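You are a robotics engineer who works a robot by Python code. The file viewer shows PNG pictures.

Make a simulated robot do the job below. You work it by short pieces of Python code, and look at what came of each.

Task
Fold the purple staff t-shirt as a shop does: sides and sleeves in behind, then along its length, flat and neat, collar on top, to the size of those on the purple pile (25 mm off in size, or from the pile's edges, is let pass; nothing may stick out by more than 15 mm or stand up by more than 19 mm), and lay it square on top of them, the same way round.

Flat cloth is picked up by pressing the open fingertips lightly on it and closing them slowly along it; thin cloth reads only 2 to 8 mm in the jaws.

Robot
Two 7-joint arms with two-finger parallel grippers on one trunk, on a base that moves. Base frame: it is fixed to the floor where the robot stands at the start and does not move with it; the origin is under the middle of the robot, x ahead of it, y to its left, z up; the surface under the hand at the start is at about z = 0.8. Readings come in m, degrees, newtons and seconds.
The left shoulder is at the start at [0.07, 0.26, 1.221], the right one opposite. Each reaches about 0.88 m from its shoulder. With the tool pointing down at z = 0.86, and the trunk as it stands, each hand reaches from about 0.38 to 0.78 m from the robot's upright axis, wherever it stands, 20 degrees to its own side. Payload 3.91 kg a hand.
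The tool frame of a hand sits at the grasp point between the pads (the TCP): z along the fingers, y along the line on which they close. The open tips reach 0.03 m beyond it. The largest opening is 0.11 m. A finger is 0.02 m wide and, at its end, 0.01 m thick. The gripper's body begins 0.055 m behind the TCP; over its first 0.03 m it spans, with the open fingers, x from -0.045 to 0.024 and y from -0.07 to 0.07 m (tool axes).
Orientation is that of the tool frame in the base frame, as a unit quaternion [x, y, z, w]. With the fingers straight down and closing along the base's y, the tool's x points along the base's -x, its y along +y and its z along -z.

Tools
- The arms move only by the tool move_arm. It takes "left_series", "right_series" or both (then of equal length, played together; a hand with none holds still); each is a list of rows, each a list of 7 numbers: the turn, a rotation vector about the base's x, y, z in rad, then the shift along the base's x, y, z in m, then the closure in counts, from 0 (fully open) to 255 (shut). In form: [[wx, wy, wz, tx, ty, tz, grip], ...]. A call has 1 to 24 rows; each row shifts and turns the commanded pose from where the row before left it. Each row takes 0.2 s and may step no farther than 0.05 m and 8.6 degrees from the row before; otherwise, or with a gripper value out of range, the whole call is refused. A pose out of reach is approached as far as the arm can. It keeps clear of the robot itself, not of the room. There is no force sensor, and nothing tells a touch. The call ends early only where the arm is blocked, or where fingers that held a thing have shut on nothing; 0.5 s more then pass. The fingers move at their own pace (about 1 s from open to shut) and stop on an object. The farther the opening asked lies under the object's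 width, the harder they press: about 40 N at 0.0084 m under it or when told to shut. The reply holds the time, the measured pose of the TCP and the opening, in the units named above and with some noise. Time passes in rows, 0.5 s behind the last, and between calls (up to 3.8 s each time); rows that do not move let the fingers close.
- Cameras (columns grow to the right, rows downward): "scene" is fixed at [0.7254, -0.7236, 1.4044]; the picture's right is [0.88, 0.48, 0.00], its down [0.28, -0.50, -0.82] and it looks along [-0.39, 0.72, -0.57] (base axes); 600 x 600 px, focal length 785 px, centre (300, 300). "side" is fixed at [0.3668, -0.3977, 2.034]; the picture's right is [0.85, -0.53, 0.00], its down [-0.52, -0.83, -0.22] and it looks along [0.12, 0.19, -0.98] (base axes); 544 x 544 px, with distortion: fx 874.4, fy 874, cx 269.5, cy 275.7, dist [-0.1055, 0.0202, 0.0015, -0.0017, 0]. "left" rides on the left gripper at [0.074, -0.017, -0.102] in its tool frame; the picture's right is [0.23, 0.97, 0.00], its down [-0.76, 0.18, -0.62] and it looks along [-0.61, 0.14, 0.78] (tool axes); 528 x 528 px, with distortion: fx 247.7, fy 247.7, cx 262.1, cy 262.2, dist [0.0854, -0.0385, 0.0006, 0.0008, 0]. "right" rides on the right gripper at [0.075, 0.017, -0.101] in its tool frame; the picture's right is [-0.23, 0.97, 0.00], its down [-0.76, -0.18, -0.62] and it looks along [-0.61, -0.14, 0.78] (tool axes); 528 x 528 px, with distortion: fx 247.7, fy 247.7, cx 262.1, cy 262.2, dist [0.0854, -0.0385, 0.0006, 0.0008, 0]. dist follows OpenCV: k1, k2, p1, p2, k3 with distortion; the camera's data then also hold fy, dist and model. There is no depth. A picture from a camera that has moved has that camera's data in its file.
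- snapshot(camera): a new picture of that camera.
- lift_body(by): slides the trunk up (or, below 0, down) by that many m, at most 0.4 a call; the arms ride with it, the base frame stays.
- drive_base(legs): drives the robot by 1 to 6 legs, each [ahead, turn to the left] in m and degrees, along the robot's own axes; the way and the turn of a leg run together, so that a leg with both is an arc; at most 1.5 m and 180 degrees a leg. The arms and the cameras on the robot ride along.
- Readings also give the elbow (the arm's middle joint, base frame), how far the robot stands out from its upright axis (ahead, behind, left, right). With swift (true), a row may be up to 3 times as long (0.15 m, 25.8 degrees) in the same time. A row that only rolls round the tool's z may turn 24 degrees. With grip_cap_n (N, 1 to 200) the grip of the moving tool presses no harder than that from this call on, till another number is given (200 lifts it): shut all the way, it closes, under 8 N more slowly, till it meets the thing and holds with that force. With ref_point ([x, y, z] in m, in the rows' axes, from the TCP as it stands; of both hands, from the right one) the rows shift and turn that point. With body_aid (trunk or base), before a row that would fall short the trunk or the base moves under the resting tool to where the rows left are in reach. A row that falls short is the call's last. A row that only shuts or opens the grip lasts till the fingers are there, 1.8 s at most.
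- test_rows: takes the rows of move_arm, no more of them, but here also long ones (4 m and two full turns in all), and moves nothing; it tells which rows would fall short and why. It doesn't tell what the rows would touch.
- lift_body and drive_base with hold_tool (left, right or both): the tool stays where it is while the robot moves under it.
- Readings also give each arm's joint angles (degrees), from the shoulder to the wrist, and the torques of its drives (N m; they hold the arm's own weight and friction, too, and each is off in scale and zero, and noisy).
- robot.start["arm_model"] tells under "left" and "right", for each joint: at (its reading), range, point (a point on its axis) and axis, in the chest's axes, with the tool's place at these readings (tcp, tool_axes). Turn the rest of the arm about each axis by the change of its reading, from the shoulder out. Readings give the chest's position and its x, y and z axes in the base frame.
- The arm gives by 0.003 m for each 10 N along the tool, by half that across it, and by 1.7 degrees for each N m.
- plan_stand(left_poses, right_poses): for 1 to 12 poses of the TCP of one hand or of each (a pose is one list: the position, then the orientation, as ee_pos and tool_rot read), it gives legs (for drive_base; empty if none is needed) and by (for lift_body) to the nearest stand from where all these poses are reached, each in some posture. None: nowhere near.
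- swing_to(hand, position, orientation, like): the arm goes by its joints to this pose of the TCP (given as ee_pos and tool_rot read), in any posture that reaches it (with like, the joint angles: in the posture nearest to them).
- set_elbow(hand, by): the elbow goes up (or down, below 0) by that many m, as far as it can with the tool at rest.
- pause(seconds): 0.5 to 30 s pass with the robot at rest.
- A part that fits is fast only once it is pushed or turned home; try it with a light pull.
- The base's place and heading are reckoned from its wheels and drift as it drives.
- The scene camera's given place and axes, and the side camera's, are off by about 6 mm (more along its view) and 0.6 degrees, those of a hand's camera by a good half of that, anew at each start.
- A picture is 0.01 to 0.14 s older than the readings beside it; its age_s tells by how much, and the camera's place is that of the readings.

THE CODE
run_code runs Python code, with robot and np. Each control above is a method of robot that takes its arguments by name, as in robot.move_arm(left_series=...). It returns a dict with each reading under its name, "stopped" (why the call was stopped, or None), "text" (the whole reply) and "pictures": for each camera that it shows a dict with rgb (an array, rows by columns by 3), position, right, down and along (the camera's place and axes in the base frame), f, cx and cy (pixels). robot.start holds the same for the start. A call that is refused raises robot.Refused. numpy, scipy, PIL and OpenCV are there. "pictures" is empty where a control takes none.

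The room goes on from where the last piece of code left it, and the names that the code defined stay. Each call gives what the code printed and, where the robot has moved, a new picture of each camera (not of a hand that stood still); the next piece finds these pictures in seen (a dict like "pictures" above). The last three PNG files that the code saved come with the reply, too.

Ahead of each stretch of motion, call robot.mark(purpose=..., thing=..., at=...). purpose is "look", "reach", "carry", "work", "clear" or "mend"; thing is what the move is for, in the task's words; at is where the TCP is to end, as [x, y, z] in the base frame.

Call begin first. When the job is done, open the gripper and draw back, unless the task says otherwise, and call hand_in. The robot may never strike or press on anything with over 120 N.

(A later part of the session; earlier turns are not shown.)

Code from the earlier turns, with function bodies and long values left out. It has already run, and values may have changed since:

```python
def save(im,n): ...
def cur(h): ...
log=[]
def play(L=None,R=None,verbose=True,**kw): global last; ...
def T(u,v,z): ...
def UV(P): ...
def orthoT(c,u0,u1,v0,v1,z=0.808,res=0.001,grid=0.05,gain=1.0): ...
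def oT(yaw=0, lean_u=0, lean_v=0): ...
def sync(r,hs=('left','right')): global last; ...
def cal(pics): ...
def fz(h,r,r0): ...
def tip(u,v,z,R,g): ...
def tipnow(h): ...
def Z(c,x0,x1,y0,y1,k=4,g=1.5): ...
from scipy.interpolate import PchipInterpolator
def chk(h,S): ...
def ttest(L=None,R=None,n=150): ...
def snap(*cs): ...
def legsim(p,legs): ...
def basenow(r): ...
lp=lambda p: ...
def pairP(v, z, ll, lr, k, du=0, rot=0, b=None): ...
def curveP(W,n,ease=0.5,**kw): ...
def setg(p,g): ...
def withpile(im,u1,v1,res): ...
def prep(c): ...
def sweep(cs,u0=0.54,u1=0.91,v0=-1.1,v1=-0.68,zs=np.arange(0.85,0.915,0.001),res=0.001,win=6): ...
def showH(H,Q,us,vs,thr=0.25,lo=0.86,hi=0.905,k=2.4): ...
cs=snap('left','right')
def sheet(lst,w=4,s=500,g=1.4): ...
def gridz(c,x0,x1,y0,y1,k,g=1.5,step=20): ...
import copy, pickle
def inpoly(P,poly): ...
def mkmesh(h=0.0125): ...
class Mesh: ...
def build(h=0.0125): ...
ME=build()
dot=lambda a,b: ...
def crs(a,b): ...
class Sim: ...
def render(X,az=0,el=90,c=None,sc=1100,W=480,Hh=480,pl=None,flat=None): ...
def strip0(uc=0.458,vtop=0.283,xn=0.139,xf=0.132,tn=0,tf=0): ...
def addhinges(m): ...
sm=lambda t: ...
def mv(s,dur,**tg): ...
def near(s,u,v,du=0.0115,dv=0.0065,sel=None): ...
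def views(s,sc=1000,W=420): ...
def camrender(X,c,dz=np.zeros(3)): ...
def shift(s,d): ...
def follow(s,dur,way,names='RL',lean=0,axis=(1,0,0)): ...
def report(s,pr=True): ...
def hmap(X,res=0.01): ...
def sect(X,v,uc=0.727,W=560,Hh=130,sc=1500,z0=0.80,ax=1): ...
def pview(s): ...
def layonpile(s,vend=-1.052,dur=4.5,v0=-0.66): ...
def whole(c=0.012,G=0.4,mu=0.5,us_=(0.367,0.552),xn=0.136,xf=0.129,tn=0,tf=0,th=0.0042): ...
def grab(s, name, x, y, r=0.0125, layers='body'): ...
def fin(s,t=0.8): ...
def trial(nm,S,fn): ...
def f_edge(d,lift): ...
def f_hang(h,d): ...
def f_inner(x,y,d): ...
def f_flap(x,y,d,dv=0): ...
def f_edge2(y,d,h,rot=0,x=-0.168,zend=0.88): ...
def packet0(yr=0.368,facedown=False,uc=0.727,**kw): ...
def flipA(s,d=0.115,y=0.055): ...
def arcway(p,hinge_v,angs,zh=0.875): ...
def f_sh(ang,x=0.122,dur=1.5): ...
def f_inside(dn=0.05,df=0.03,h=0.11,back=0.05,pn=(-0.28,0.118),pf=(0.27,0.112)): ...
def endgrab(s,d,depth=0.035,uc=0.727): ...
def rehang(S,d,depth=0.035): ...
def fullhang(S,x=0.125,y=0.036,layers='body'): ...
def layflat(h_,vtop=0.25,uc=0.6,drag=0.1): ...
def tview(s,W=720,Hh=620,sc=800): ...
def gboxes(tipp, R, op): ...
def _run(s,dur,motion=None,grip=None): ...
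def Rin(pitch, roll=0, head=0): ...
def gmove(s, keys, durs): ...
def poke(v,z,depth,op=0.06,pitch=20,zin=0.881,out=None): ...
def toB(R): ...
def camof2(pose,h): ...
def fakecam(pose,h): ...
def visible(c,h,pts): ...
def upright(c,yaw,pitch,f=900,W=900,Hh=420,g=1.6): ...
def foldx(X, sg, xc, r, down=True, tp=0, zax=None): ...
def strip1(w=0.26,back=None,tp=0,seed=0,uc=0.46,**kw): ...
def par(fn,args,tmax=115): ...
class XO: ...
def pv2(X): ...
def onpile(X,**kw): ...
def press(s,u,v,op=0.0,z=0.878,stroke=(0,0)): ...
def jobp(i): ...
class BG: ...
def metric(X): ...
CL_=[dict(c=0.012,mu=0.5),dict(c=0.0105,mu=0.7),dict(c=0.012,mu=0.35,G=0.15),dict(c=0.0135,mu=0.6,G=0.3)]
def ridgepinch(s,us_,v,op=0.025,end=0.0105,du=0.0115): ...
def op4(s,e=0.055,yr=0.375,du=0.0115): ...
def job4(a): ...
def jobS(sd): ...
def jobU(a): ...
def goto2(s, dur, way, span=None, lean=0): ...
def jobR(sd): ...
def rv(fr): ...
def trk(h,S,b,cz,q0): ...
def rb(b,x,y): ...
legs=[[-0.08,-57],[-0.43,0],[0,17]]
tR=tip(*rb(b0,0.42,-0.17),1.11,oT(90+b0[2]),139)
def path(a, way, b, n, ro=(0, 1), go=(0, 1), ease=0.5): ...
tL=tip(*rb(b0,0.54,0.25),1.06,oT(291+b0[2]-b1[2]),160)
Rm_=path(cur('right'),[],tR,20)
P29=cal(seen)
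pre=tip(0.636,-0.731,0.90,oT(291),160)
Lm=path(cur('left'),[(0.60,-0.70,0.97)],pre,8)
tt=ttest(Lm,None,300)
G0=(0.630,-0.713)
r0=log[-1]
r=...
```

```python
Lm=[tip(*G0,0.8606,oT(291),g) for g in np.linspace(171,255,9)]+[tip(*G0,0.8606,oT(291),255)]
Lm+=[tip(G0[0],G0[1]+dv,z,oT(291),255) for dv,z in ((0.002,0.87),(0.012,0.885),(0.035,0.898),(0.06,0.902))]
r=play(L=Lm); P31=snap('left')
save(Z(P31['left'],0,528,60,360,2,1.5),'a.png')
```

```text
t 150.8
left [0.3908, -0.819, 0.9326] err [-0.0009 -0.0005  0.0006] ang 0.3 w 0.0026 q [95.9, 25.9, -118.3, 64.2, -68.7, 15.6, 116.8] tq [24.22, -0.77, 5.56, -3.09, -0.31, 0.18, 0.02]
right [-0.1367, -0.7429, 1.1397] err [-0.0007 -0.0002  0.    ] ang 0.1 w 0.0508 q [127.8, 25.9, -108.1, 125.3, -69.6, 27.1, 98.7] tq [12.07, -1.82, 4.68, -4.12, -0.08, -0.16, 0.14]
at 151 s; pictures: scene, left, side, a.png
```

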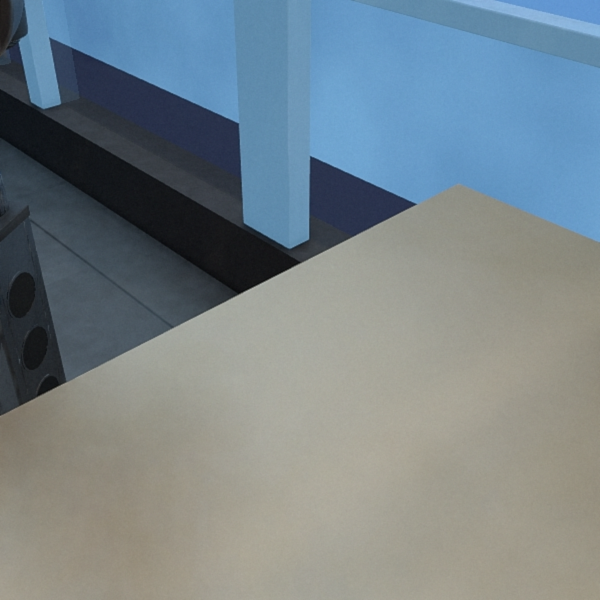

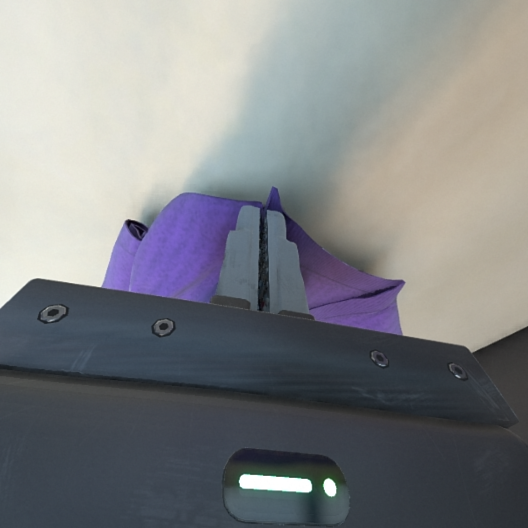

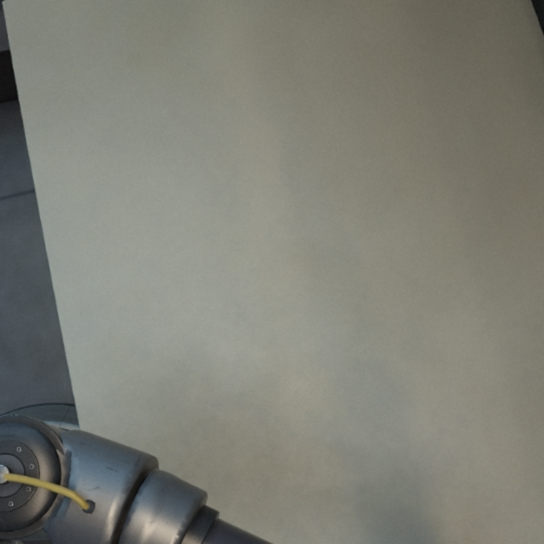

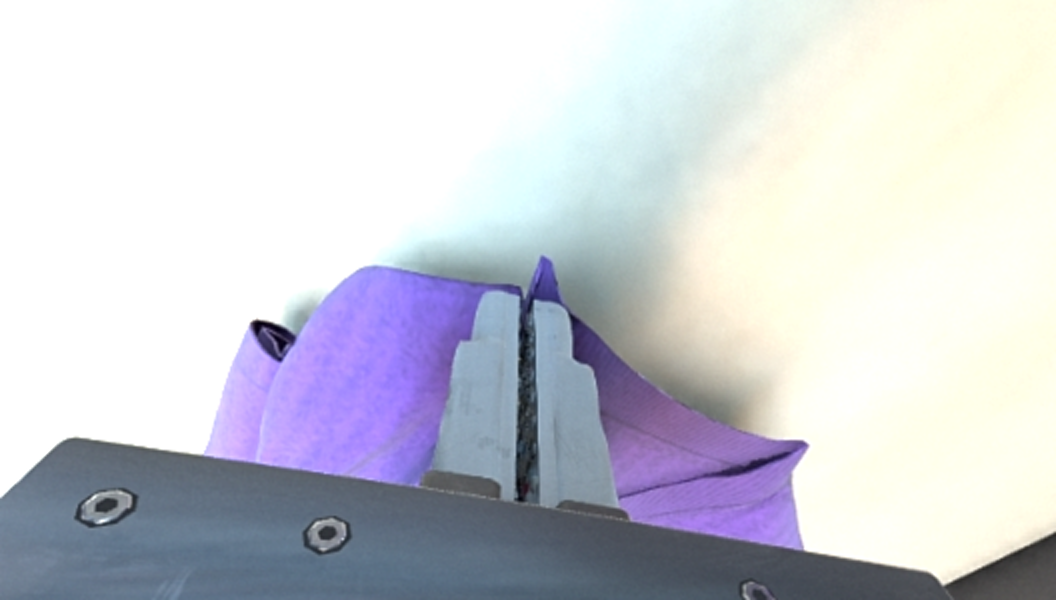

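```python
e_=tip(0.612,-0.476,0.885,oT(263),255)
Lm=path(cur('left'),[],e_,7,ease=0.3)
tt=ttest(Lm,None,300); print(tt)
if tt=='ok':
    robot.mark(purpose='mend',thing='the purple t-shirt: pull it off the pile and out along the table',at=[float(x) for x in T(0.485,0.095,0.915)])
    r=play(L=Lm)
    if not r['stopped']:
        r=robot.drive_base(legs=[[0,56]]); sync(r); print(r['stopped'],r['time_s'],r['left_width'],basenow(r),tipnow('left'),tipnow('right'))
```

```text
ok
t 153.4
left [0.4302, -0.6456, 0.9153] err [-0.0003 -0.0008  0.0003] ang 0.4 w 0.0026 q [100.4, 52.7, -121.6, 104.3, -65.9, 0.9, 98.9] tq [17.96, -2.63, 6.75, -1.09, -0.44, 0.2, 0.05]
right [-0.1366, -0.7429, 1.1396] err [-0.0006 -0.0002 -0.0001] ang 0.0 w 0.0508 q [127.8, 25.9, -108.1, 125.3, -69.6, 27.1, 98.7] tq [12.4, -2.15, 4.69, -4.22, -0.06, -0.02, 0.15]
None 156.6 0.0026 [ 0.00971123 -0.30608284 -0.26867474] [0.49061725 0.0941463  0.88540006] [ 0.42895657 -0.47719646  1.1092    ]
at 157 s; pictures: scene, right, left, side
```

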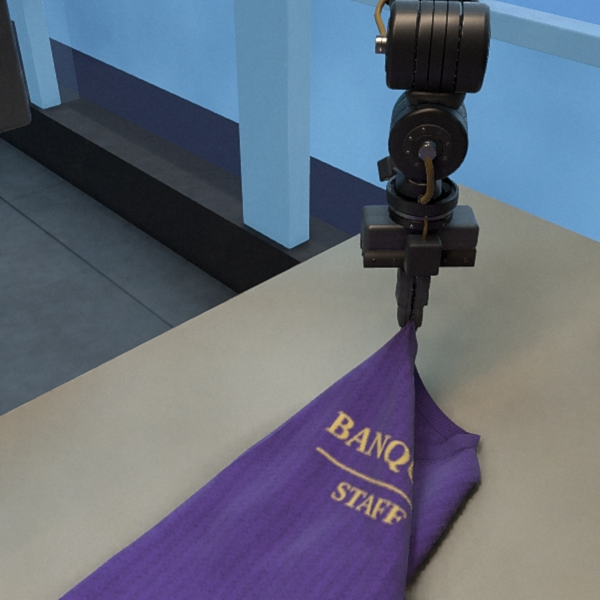

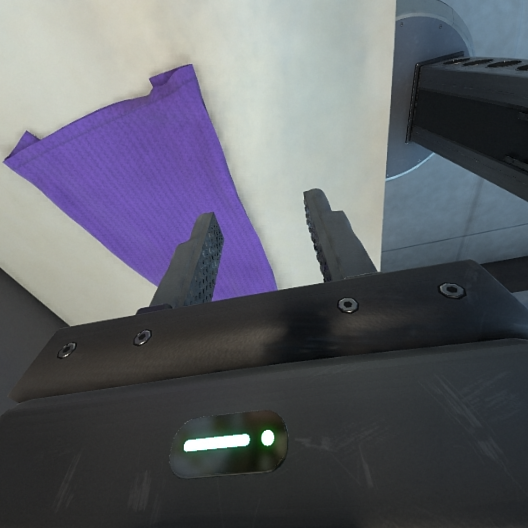

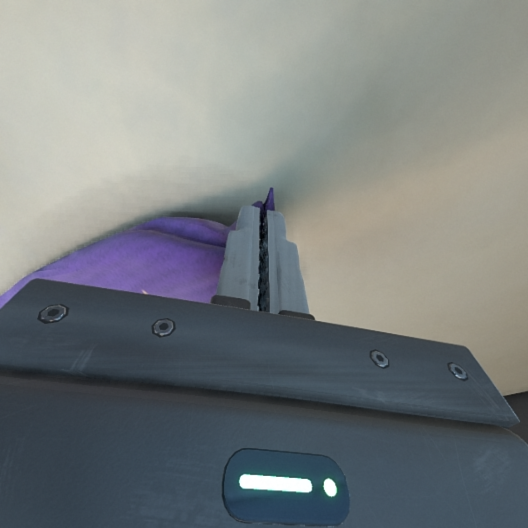

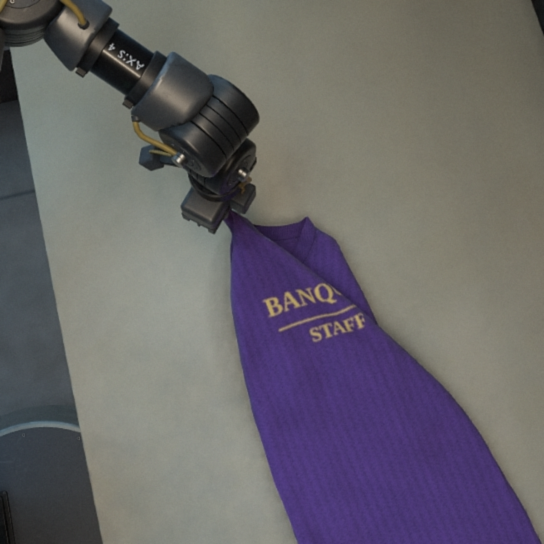

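```python
P32=cal(seen)
a=orthoT(P32['right'],0.38,0.88,-0.70,-0.25,z=0.806,res=0.0007,gain=1.3)
b=orthoT(P32['side'],0.38,0.88,-0.42,0.16,z=0.806,res=0.0007,gain=1.6)
save(np.hstack([b,a]),'a.png')
save(Z(P32['right'],0,240,40,220,5,1.4),'b.png')
```

```text
at 157 s; pictures: a.png, b.png
```

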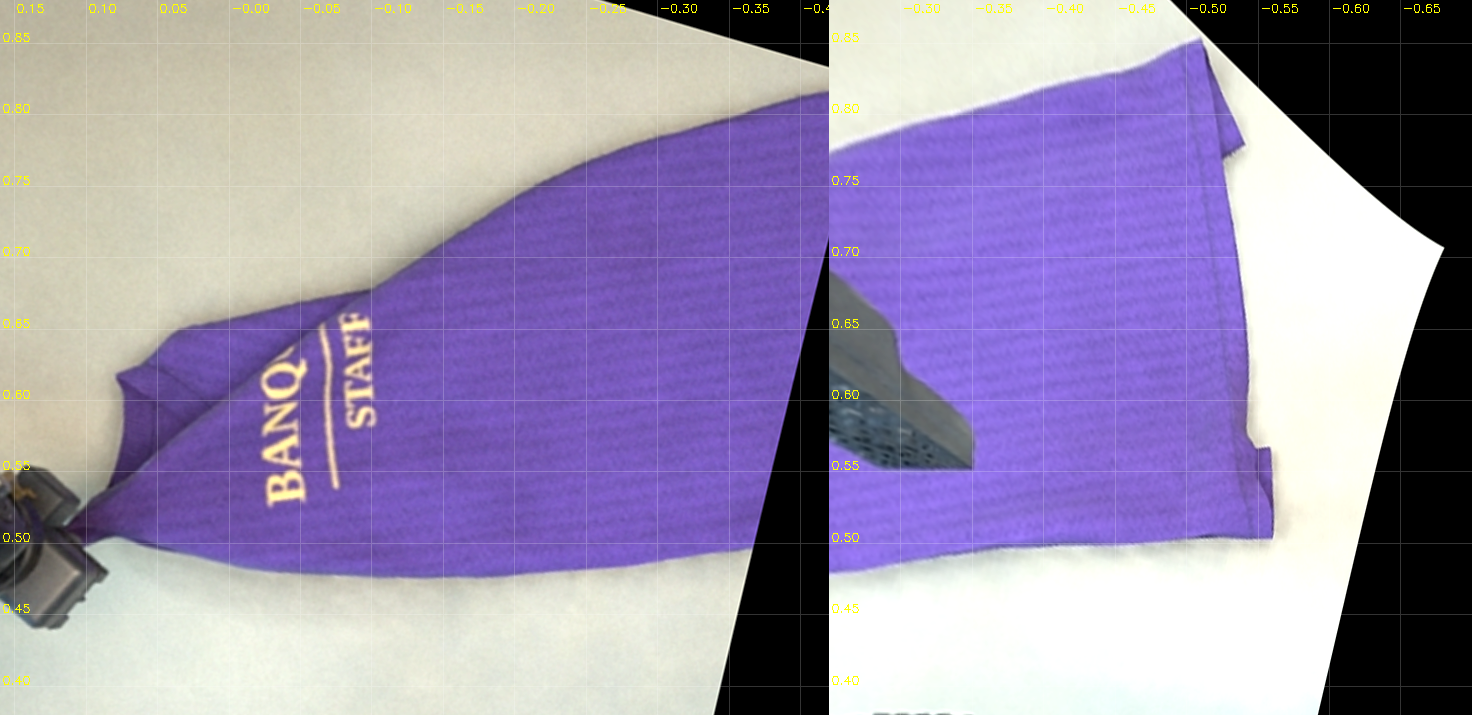

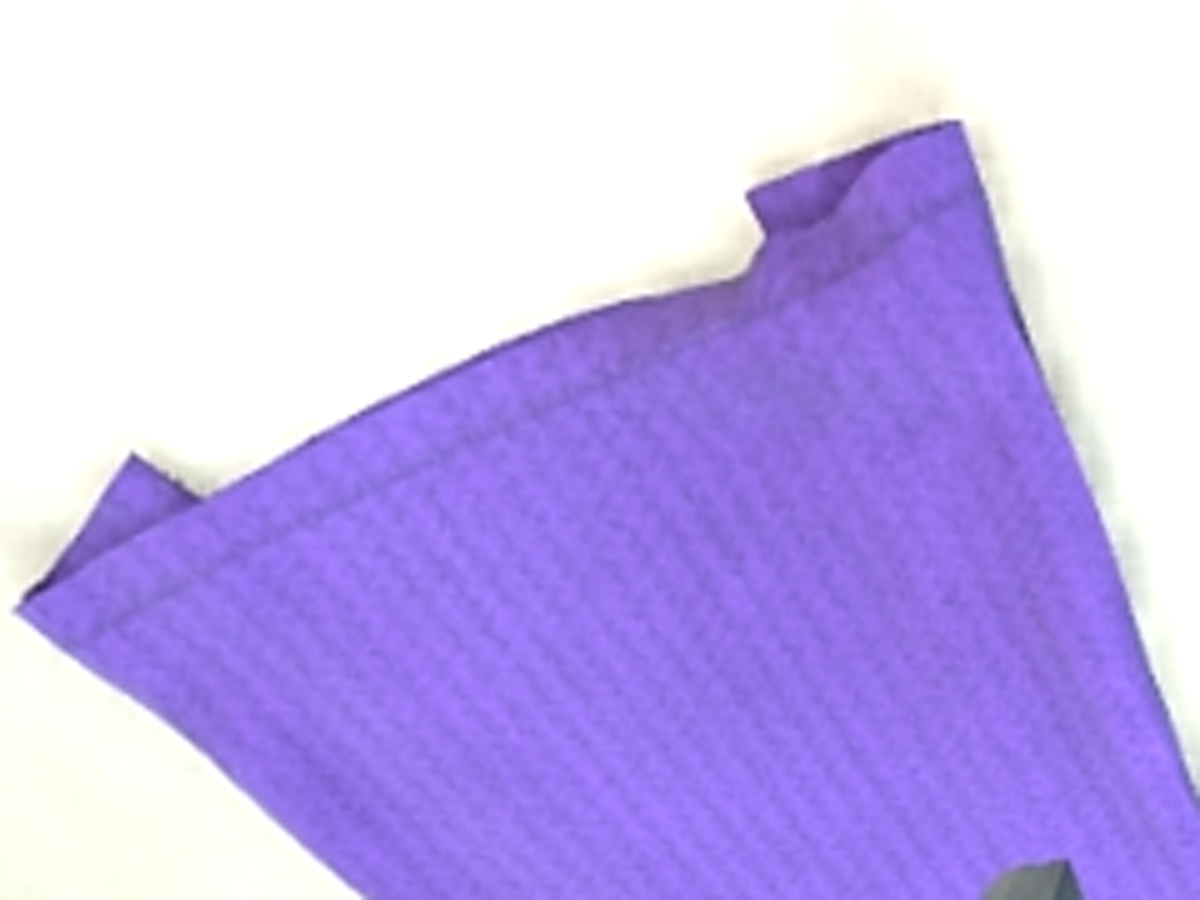

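```python
GH=(0.601,-0.522)
Rm_=path(cur('right'),[(0.57,-0.515,0.93),(*GH,0.84)],tip(*GH,0.806,oT(94),160),11)+[tip(*GH,0.8003,oT(94),160)]
Lm=path(cur('left'),[],tip(0.495,0.094,0.885,oT(295),255),12)
tt=ttest(Lm,Rm_,300); print(tt,chk('right',Rm_))
if tt=='ok':
    robot.mark(purpose='mend',thing='the purple t-shirt: take its hem, to let the sides fall open',at=[float(x) for x in Rm_[-1][0]])
    r0=log[-1]; r=play(L=Lm,R=Rm_); print(fz('right',r,r0)); P33=snap('right')
    save(orthoT(P33['right'],0.50,0.70,-0.62,-0.44,z=0.806,res=0.0004,gain=1.3,grid=0.02),'a.png')
```

```text
ok (np.float64(0.4), np.float64(0.04))
t 159.8
left [0.4987, -0.0666, 0.9153] err [-0.0007  0.0005  0.0003] ang 0.3 w 0.0026 q [101.0, 51.9, -122.7, 103.8, -65.2, 1.2, 75.2] tq [18.64, -1.91, 6.61, -1.07, -0.22, 0.1, 0.04]
right [0.4049, -0.6847, 0.8333] err [-0.0006  0.0003  0.003 ] ang 0.4 w 0.039 q [89.2, 16.4, -125.5, 72.1, -55.7, 9.9, 54.6] tq [14.79, -1.38, 3.83, -2.39, 0.3, -0.23, 0.04]
(array([ 1.2, -0.2, -2.3]), -1.2)
at 160 s; pictures: scene, right, left, side, a.png
```

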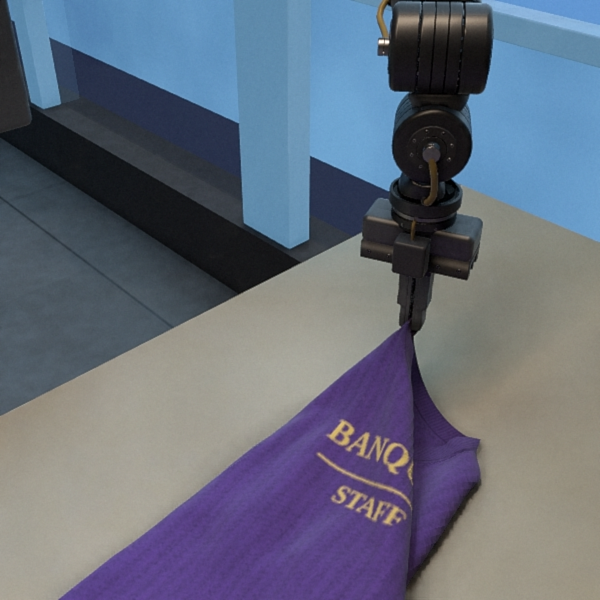

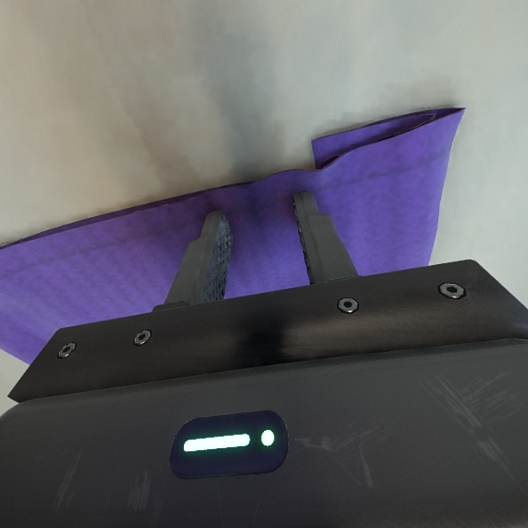

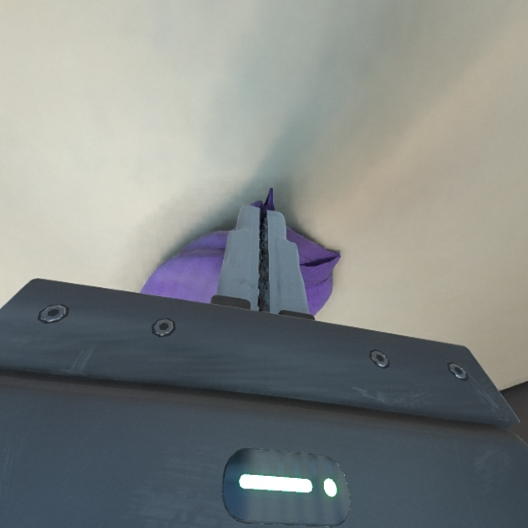

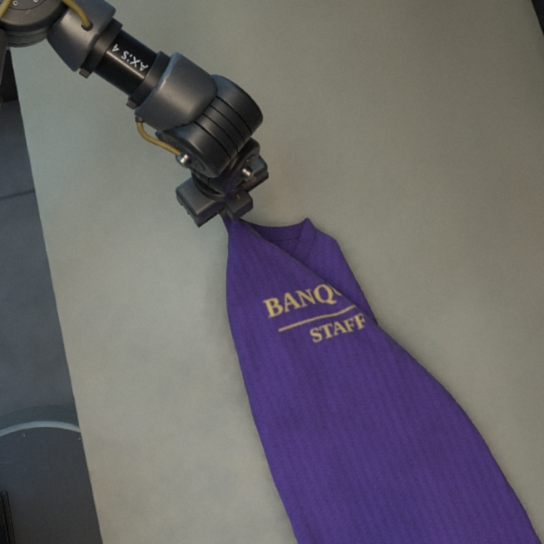

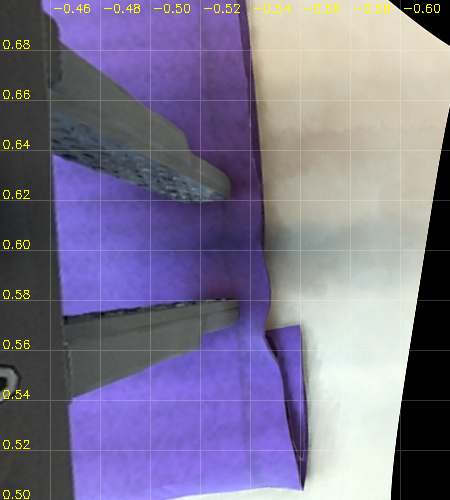

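```python
b2=basenow(log[-1]); print(b2,log[-1]['chest position'])
print(np.round(UV(oT(270,30,0).apply([0,0,1])),2),np.round(UV(oT(90,30,0).apply([0,0,1])),2))
qL,qR=log[-1]['left_joint angles'],log[-1]['right_joint angles']
for u,ln in ((0.72,30),(0.76,40),(0.80,45),(0.80,55)):
    SLp=[tip(0.5+(u-0.5)*t,0.094,0.885+(1.34-0.885)*t,oT(291,ln*t),255) for t in np.linspace(0,1,6)]
    SRp=[tip(0.6+(u-0.6)*t,-0.522-0.05*t,0.80+(1.34-0.80)*t,oT(90,ln*t),255) for t in np.linspace(0,1,6)]
    print(u,ln,trk('left',SLp,b2,1.248,qL),trk('right',SRp,b2,1.248,qR))
for u in (0.34,0.38): print(u,trk('left',[tip(u,0.11,0.81,oT(291,15),255)],b2,1.248,qL),trk('right',[tip(u,-0.555,0.81,oT(90,15),255)],b2,1.248,qR))
def jobH(a):
    sd,Ls=a; s=strip1(w=0.34,seed=sd,uc=0.7,Ls=Ls,**CL_[sd%4]); grab(s,'L',-0.093,0.026); grab(s,'R',-0.092,0.684)
    goto2(s,2.0,[[0.66,1.05],[0.76,1.28],[0.80,1.36]],span=0.662); s.drag=4; s.run(0.8); s.drag=1.5; return 'low %.3f'%s.X[:,2].min(),s.X,s.pins
OH=par(jobH,[(4,15.),(5,22.)]); print([o[0] for o in OH])
save(np.hstack([render(o[1],az,0,None,520,420,380) for o in OH for az in (0,90)]),'a.png')
```

```text
[ 0.00860511 -0.30497536 -0.32302877] [-0.0881, -0.2921, 1.2475]
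[ 0.5   0.   -0.87] [ 0.5  -0.   -0.87]
0.72 30 (0.0, [33, 45, 10, 42, 13, 76, 101], [137, 22, -137, 46, -71, 39, 45]) (0.0, [33, 36, 17, 52, 15, 80, 112], [137, 13, -130, 54, -69, 35, 41])
0.76 40 (0.0, [37, 50, 23, 42, 14, 93, 101], [133, 27, -124, 50, -66, 22, 48]) (0.0, [37, 40, 26, 55, 18, 96, 112], [133, 17, -121, 57, -66, 19, 43])
0.8 45 (0.0, [41, 48, 25, 40, 16, 95, 101], [128, 25, -122, 42, -61, 20, 45]) (0.0, [41, 38, 26, 47, 19, 101, 113], [129, 15, -118, 49, -62, 14, 39])
0.8 55 (0.0, [43, 59, 26, 41, 16, 114, 101], [127, 36, -111, 62, -56, 1, 50]) (0.0, [43, 41, 26, 57, 21, 108, 112], [127, 24, -111, 67, -58, -4, 44])
0.34 (0.0, [90, 71, 25, 12, 39, 76, 109], [80, 76, -122, 132, -45, -39, 63]) (0.0, [85, 50, 12, 4, 19, 63, 64], [85, 27, -135, 140, -65, -52, 108])
0.38 (0.0, [88, 75, 26, 17, 37, 80, 108], [82, 72, -121, 127, -47, -35, 64]) (0.0, [84, 55, 19, 10, 22, 70, 77], [86, 32, -128, 134, -62, -45, 95])
['low 0.864', 'low 0.872']
at 160 s; pictures: a.png
```

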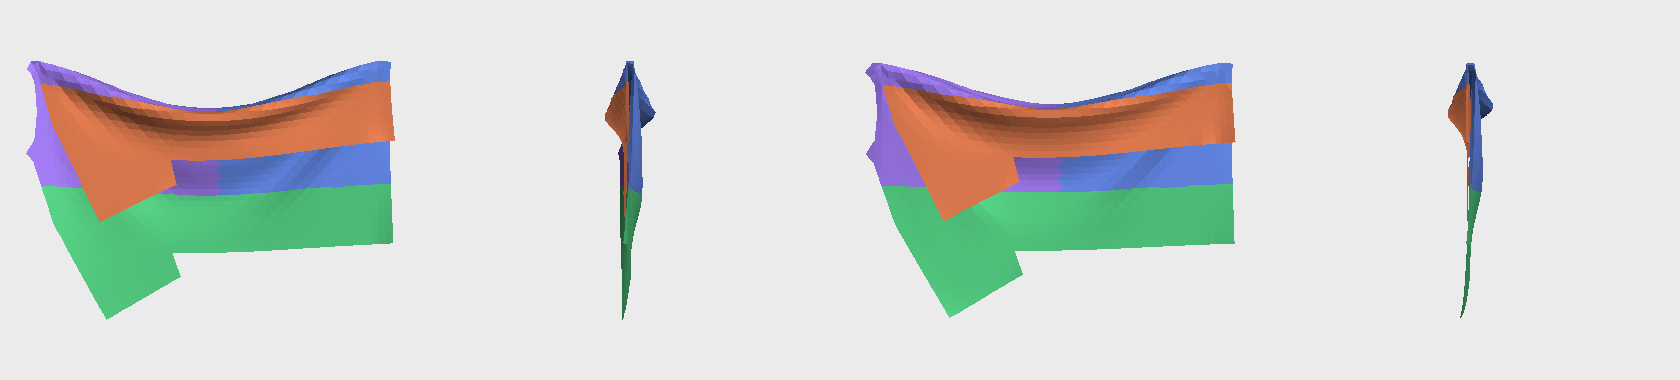

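```python
def crease(X,sg):
    o=[]
    for y in (0.06,0.15,0.25,0.37,0.5,0.6,0.69):
        k=abs(ME.M[:,1]-y)<0.008; c=X[k&(abs(ME.M[:,0])<0.007),0].mean(); o.append(round(1000*((X[k,0]*sg).max()+0.002-sg*c)))
    return o
def jobL(a):
    i,way=a; s=Sim(OH[i][1],Ls=[15.,22.][i],**CL_[i]); s.pins=copy.deepcopy(OH[i][2]); shift(s,[0.06,0,0])
    goto2(s,3.0,way,lean=70); fin(s,0.6); return str(crease(s.X,-1))+' zmax %.3f'%s.X[:,2].max(),s.X,None
WA=[[0.85,1.29],[0.72,1.19],[0.585,1.093],[0.45,0.958],[0.40,0.885],[0.37,0.815]]
WB=[[0.85,1.29],[0.70,1.19],[0.56,1.093],[0.425,0.958],[0.385,0.885],[0.37,0.815]]
OL=par(jobL,[(0,WA),(1,WA),(0,WB),(1,WB)])
for o in OL: print(o[0])
save(np.vstack([np.hstack([render(o[1],0,e_,None,520,420,330) for o in OL]) for e_ in (90,-90)]),'a.png')
```

```text
[112, 108, 100, 101, 101, 98, 88] zmax 0.831
[94, 85, 72, 65, 66, 68, 69] zmax 0.828
[92, 82, 68, 60, 61, 65, 67] zmax 0.824
[85, 80, 72, 67, 67, 62, 69] zmax 0.830
at 160 s; pictures: a.png
```

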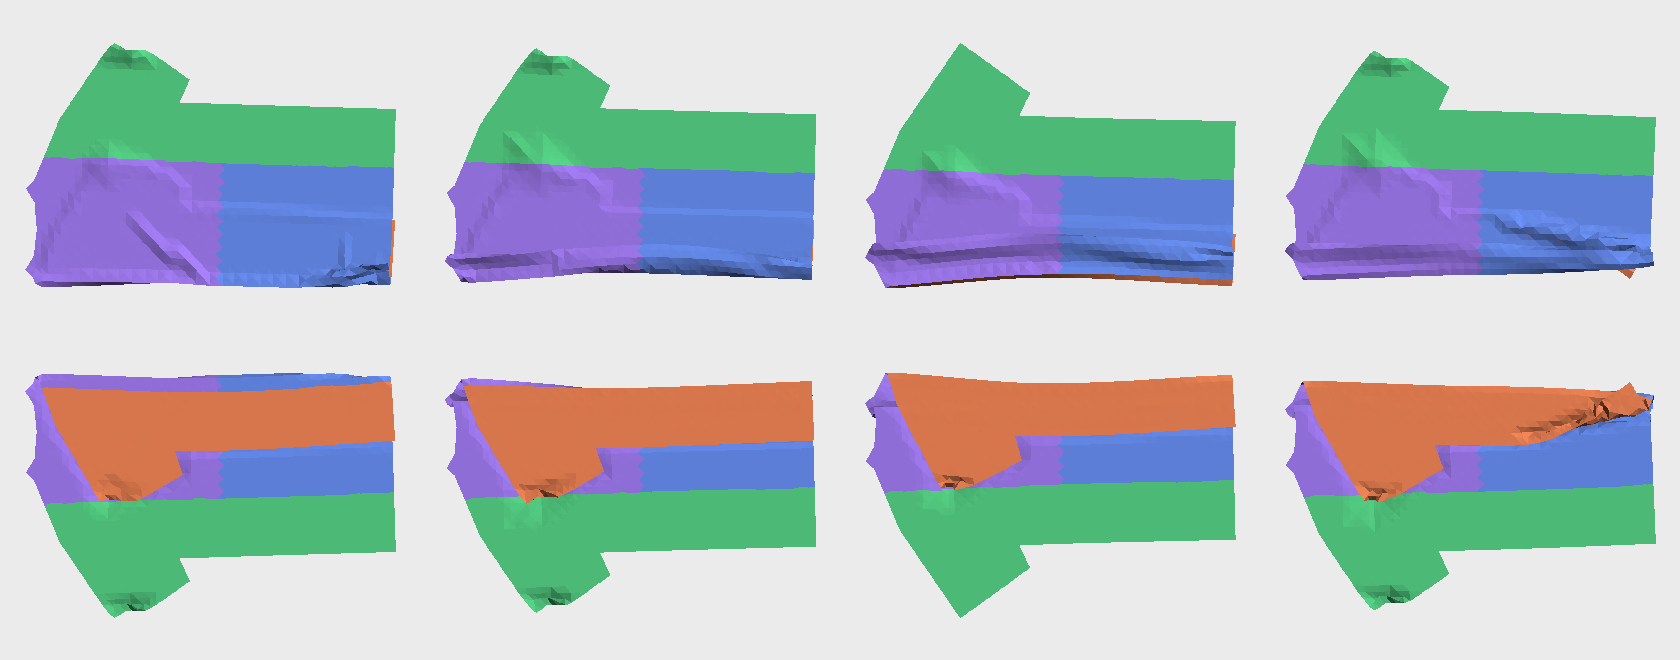

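```python
WT=[[0.775,1.29],[0.70,1.23],[0.55,1.08],[0.42,0.93],[0.34,0.845],[0.30,0.813]]
def jobM(a):
    i,sh_=a; s=Sim(OH[i][1],Ls=[15.,22.][i],**CL_[i]); s.pins=copy.deepcopy(OH[i][2])
    goto2(s,2.6,WT,lean=70); fin(s,0.4); c0=crease(s.X,-1); X0=s.X.copy()
    grab(s,'L',0.127,0.05,layers='every'); grab(s,'R',0.127,0.684,layers='every'); u=s.pins['L'][2][0][0]
    goto2(s,1.5,[[u-0.03,0.93],[u-0.11,1.02],[u-0.19,1.075]],span=0.634); s.run(0.3)
    goto2(s,2.2,[[u-0.15+sh_*0.5,1.045],[u-0.09+sh_,0.985],[u-0.025+sh_,0.89],[u+sh_,0.813]],lean=-60); fin(s,0.4)
    return '%s %s far %s zmax %.3f'%(c0,crease(s.X,-1),crease(s.X,1),s.X[:,2].max()),s.X,X0
OM=par(jobM,[(0,0.0),(1,0.0),(0,0.065),(1,0.065)])
for o in OM: print(o[0])
save(np.vstack([np.hstack([render(o[k],0,e_,None,520,420,300) for o in OM]) for k,e_ in ((2,-90),(1,90),(1,-90))]),'a.png')
```

```text
[101, 102, 101, 101, 101, 99, 88] [113, 113, 114, 114, 109, 100, 90] far [153, 151, 147, 139, 136, 137, 139] zmax 0.824
[101, 101, 101, 101, 101, 99, 78] [118, 116, 114, 113, 114, 113, 108] far [139, 131, 121, 115, 117, 122, 129] zmax 0.832
[101, 102, 101, 101, 101, 99, 88] [141, 138, 138, 136, 129, 121, 117] far [150, 149, 142, 139, 140, 140, 140] zmax 0.824
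[101, 101, 101, 101, 101, 99, 78] [147, 144, 141, 137, 138, 139, 134] far [148, 143, 137, 138, 138, 138, 138] zmax 0.816
at 160 s; pictures: a.png
```

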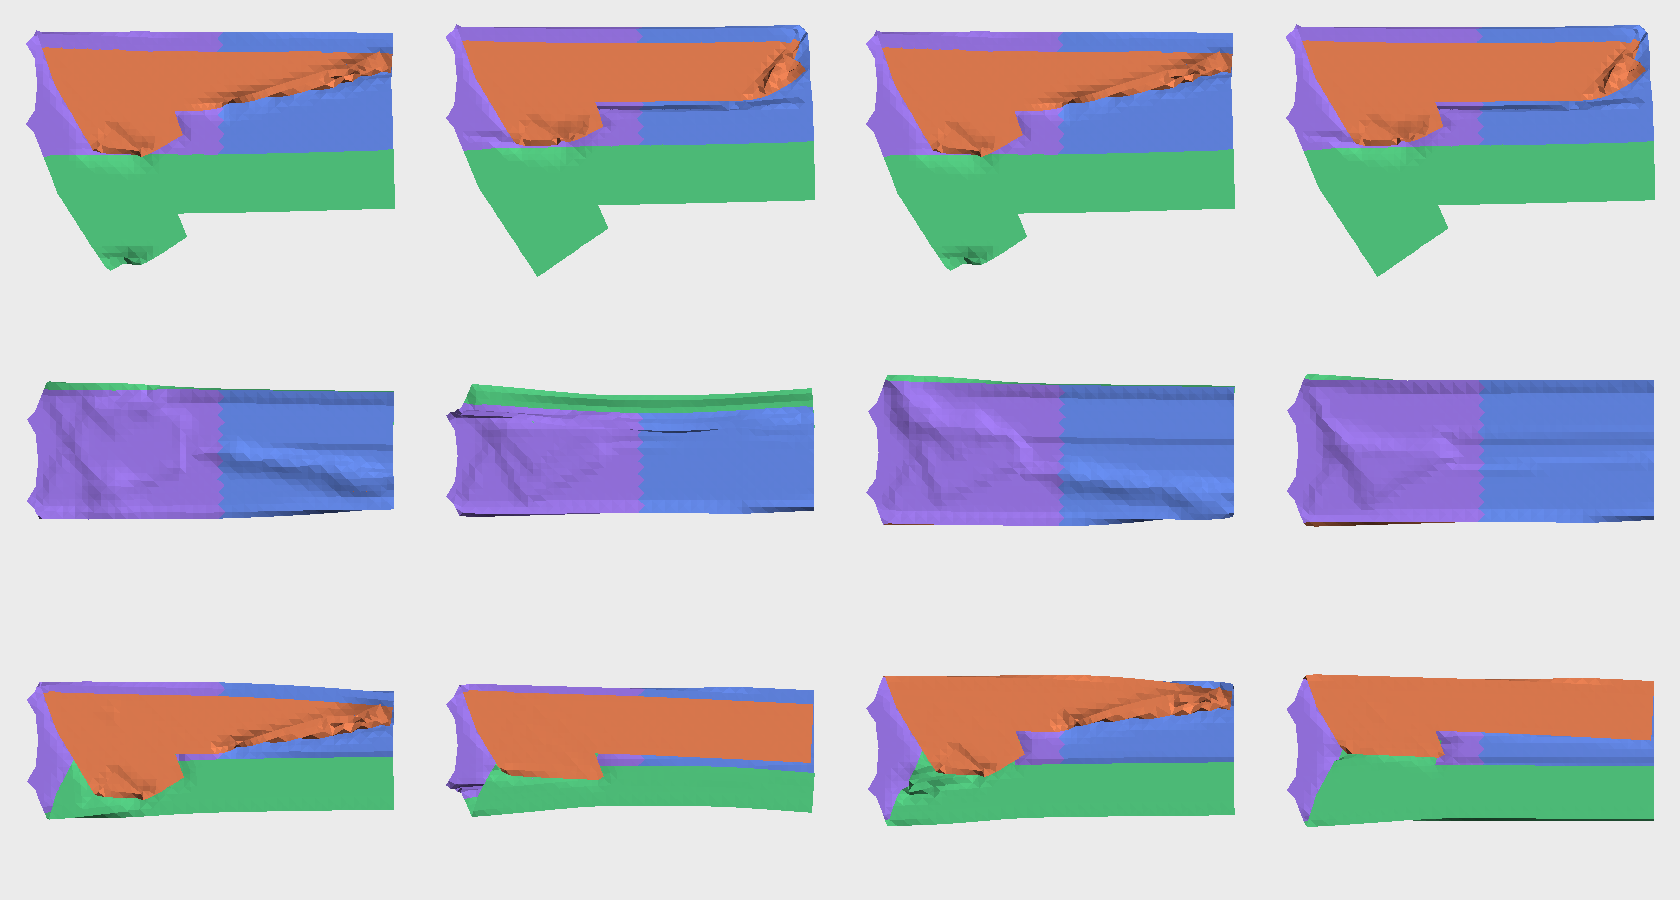

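```python
LS=[15.,22.]
def jobN(a):
    i,way,dur=a; s=Sim(OH[i][1],Ls=LS[i],**CL_[i]); s.pins=copy.deepcopy(OH[i][2])
    goto2(s,dur,way,lean=70); fin(s,0.4); return '%s zmax %.3f'%(crease(s.X,-1),s.X[:,2].max()),s.X,None
W1_=[[0.79,1.28],[0.73,1.16],[0.62,1.06],[0.48,0.95],[0.36,0.86],[0.29,0.813]]
W2_=[[0.80,1.25],[0.77,1.13],[0.66,1.04],[0.51,0.94],[0.37,0.855],[0.29,0.813]]
ON=par(jobN,[(i,w_,d_) for w_,d_ in ((W1_,2.6),(W2_,2.6),(W1_,4.0)) for i in (0,1)])
for o in ON: print(o[0])
save(np.vstack([np.hstack([render(o[1],0,e_,None,400,310,260) for o in ON]) for e_ in (90,-90)]),'a.png')
```

```text
[107, 106, 104, 103, 103, 103, 103] zmax 0.815
[105, 103, 101, 101, 101, 101, 101] zmax 0.815
[105, 104, 103, 102, 102, 103, 103] zmax 0.815
[108, 108, 109, 109, 107, 106, 105] zmax 0.814
[101, 102, 99, 98, 101, 102, 101] zmax 0.816
[101, 101, 102, 102, 102, 101, 101] zmax 0.816
at 160 s; pictures: a.png
```

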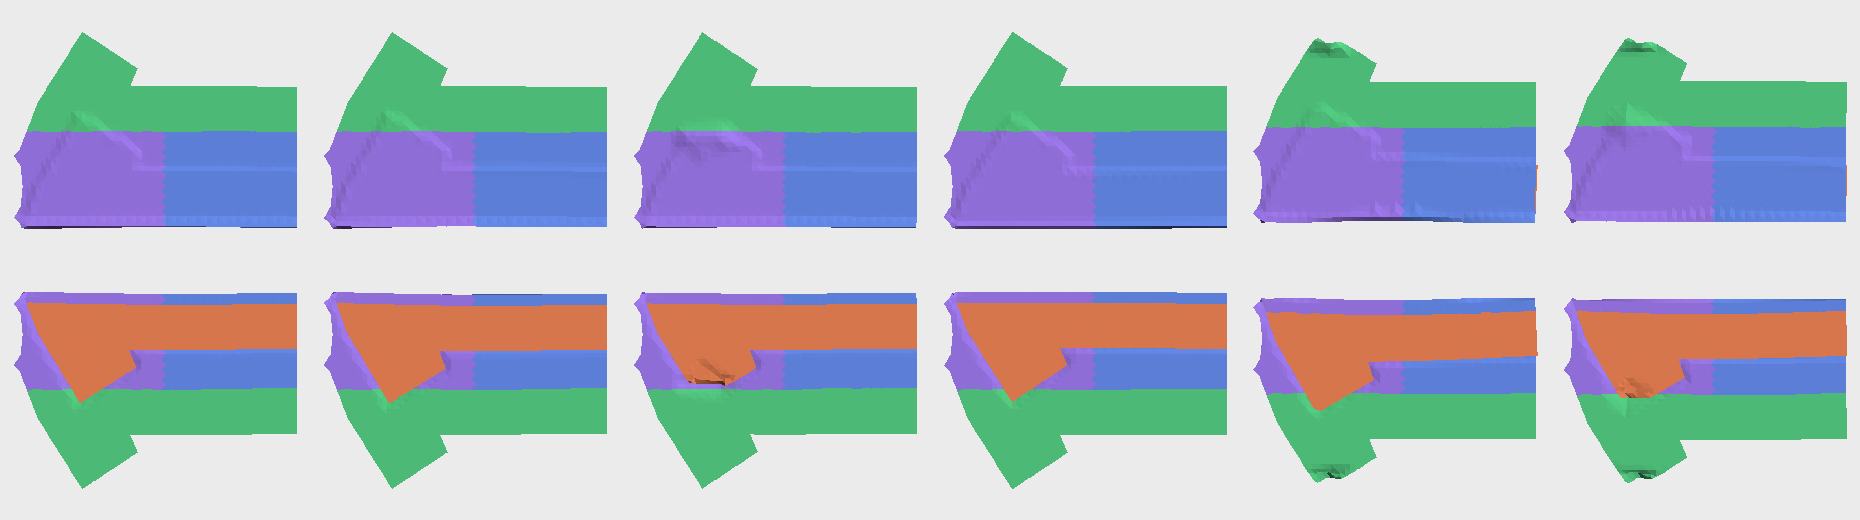

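```python
def hold2(u,z,ln,vL=0.103,vR=-0.561,yl=291,yr=90,du=0,g=255): return tip(u+du,vL,z,oT(yl,ln),g),tip(u,vR,z,oT(yr,ln),g)
def curve2(way,n,ease=0.4,**kw):
    w=np.array(way,float); l=np.r_[0,np.cumsum(np.linalg.norm(np.diff(w[:,:2],axis=0),axis=1))]; f=PchipInterpolator(l/l[-1],w); L_=[];R_=[]
    for i in range(1,n+1):
        t=i/n; t=t*(1-ease)+ease*sm(t); a,b=hold2(*f(t),**kw); L_.append(a); R_.append(b)
    return L_,R_
close=[tip(*GH,0.8003,oT(94),g) for g in np.linspace(171,255,9)]+[tip(*GH,0.8003,oT(94),255)]
eL,eR=hold2(0.83,1.31,52)
Lup=path(cur('left'),[(0.56,0.098,1.0),(0.70,0.102,1.20)],eL,16); Rup=path(close[-1],[(0.61,-0.535,0.93),(0.71,-0.555,1.18)],eR,16)
dist=[np.linalg.norm((a[0]+a[1].apply([0,0,0.03]))-(b[0]+b[1].apply([0,0,0.03]))).round(3) for a,b in zip(Lup,Rup)]; print(dist)
WAY1=[[0.83,1.31,52],[0.80,1.235,48],[0.73,1.155,42],[0.62,1.06,32],[0.48,0.95,18],[0.365,0.86,6],[0.305,0.815,0]]
Ld,Rd=curve2(WAY1,17,ease=0.25)
print(chk('left',Lup+Ld),chk('right',close+Rup+Rd))
print(trk('left',Lup+Ld,b2,1.248,qL),trk('right',Rup+Rd,b2,1.248,qR))
print(ttest(Lup,Rup,250)); print(ttest(Lup[3::4]+Ld,Rup[3::4]+Rd,350))
```

```text
[np.float64(0.632), np.float64(0.633), np.float64(0.635), np.float64(0.637), np.float64(0.64), np.float64(0.643), np.float64(0.647), np.float64(0.65), np.float64(0.654), np.float64(0.656), np.float64(0.658), np.float64(0.66), np.float64(0.662), np.float64(0.663), np.float64(0.664), np.float64(0.664)]
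(np.float64(3.8), np.float64(0.046)) (np.float64(3.8), np.float64(0.046))
(0.0, [42, 54, 26, 12, 16, 90, 93], [81, 71, -117, 132, -64, -25, 77]) (0.0, [45, 42, 21, 5, 19, 84, 74], [85, 34, -126, 139, -65, -31, 98])
ok
ok
at 160 s; pictures: scene, side
```

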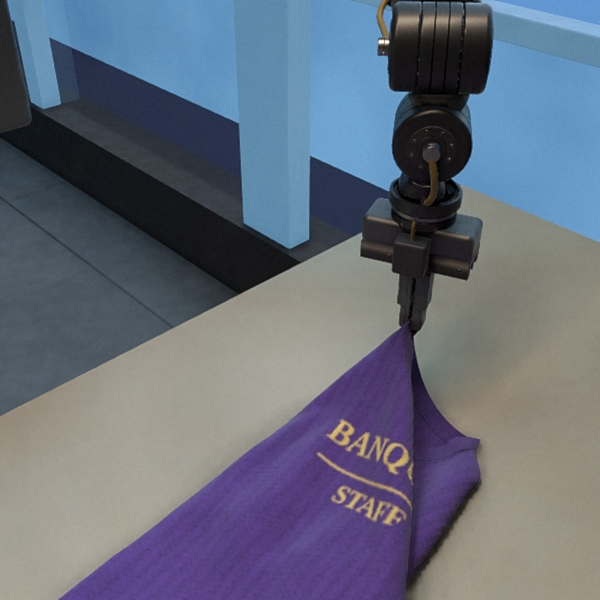

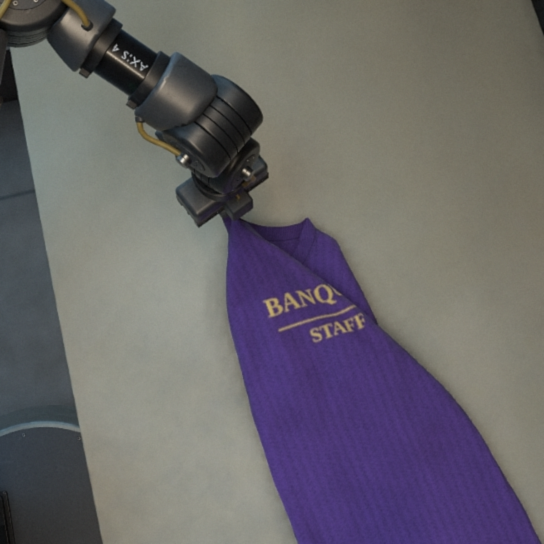

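```python
SP=dict(vL=0.100,vR=-0.556)
eL,eR=hold2(0.83,1.31,52,**SP)
Lup=path(cur('left'),[(0.56,0.097,1.0),(0.70,0.10,1.20)],eL,16); Rup=path(close[-1],[(0.61,-0.533,0.93),(0.71,-0.552,1.18)],eR,16)
robot.mark(purpose='mend',thing='the purple t-shirt: lift it by its near side so that the sides fall open',at=[float(x) for x in eR[0]])
r=play(R=close)
if r['right_width']>0.0015:
    r=play(L=Lup,R=Rup)
```

```text
t 168.2
left [0.4987, -0.0666, 0.9156] err [-0.0007  0.0005  0.0006] ang 0.3 w 0.0026 q [101.1, 51.9, -122.7, 103.8, -65.3, 1.2, 75.3] tq [18.37, -2.47, 6.63, -1.2, -0.14, -0.01, 0.0]
right [0.4048, -0.6845, 0.8334] err [-0.0007  0.0005  0.0031] ang 0.2 w 0.0047 q [89.1, 16.6, -125.2, 72.5, -55.7, 9.4, 54.8] tq [14.57, -0.31, 3.79, -1.66, 0.16, -0.2, 0.07]
t 171.9
left [0.7972, -0.1611, 1.3281] err [ 0.0005 -0.0015 -0.0004] ang 0.2 w 0.0026 q [123.2, 31.1, -114.5, 49.9, -53.4, 7.8, 46.1] tq [24.46, -4.39, 5.52, -5.51, 2.03, -0.8, -0.03]
right [0.5901, -0.7823, 1.3281] err [ 0.0005 -0.0002 -0.0004] ang 0.2 w 0.0024 q [125.1, 17.6, -117.7, 57.1, -53.6, 3.1, 44.1] tq [17.45, -0.63, 4.52, -6.66, 0.92, -0.88, 0.13]
at 172 s; pictures: scene, right, left, side
```

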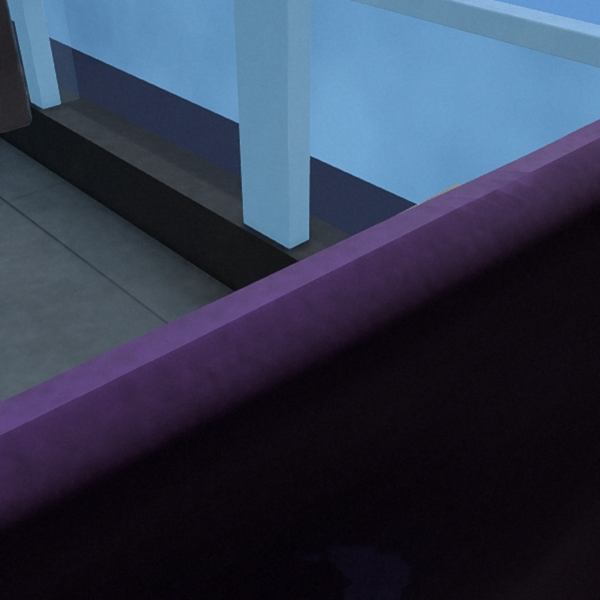

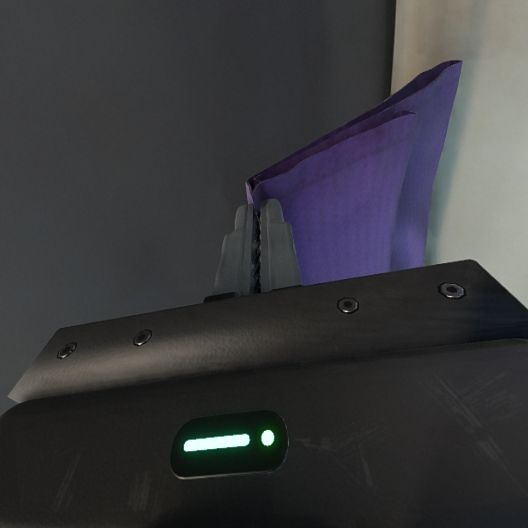

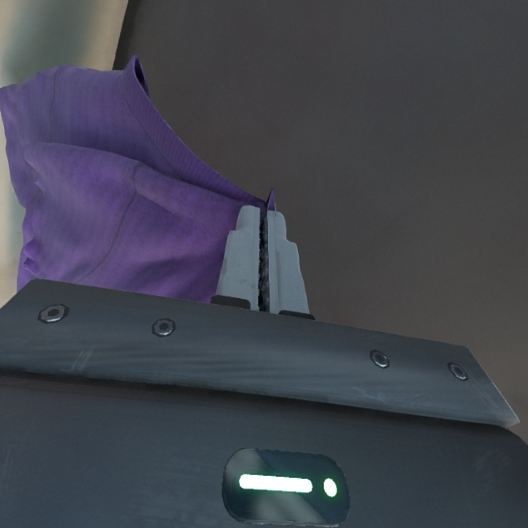

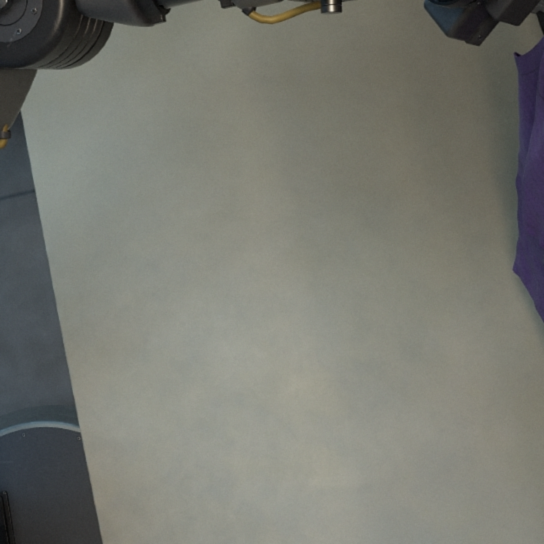

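```python
P34=cal(seen)
a=Z(P34['right'],220,480,40,290,3,2.0); b=Z(P34['left'],0,300,40,290,3,1.8)
save(np.hstack([a,b]),'a.png')
```

```text
at 172 s; pictures: a.png
```

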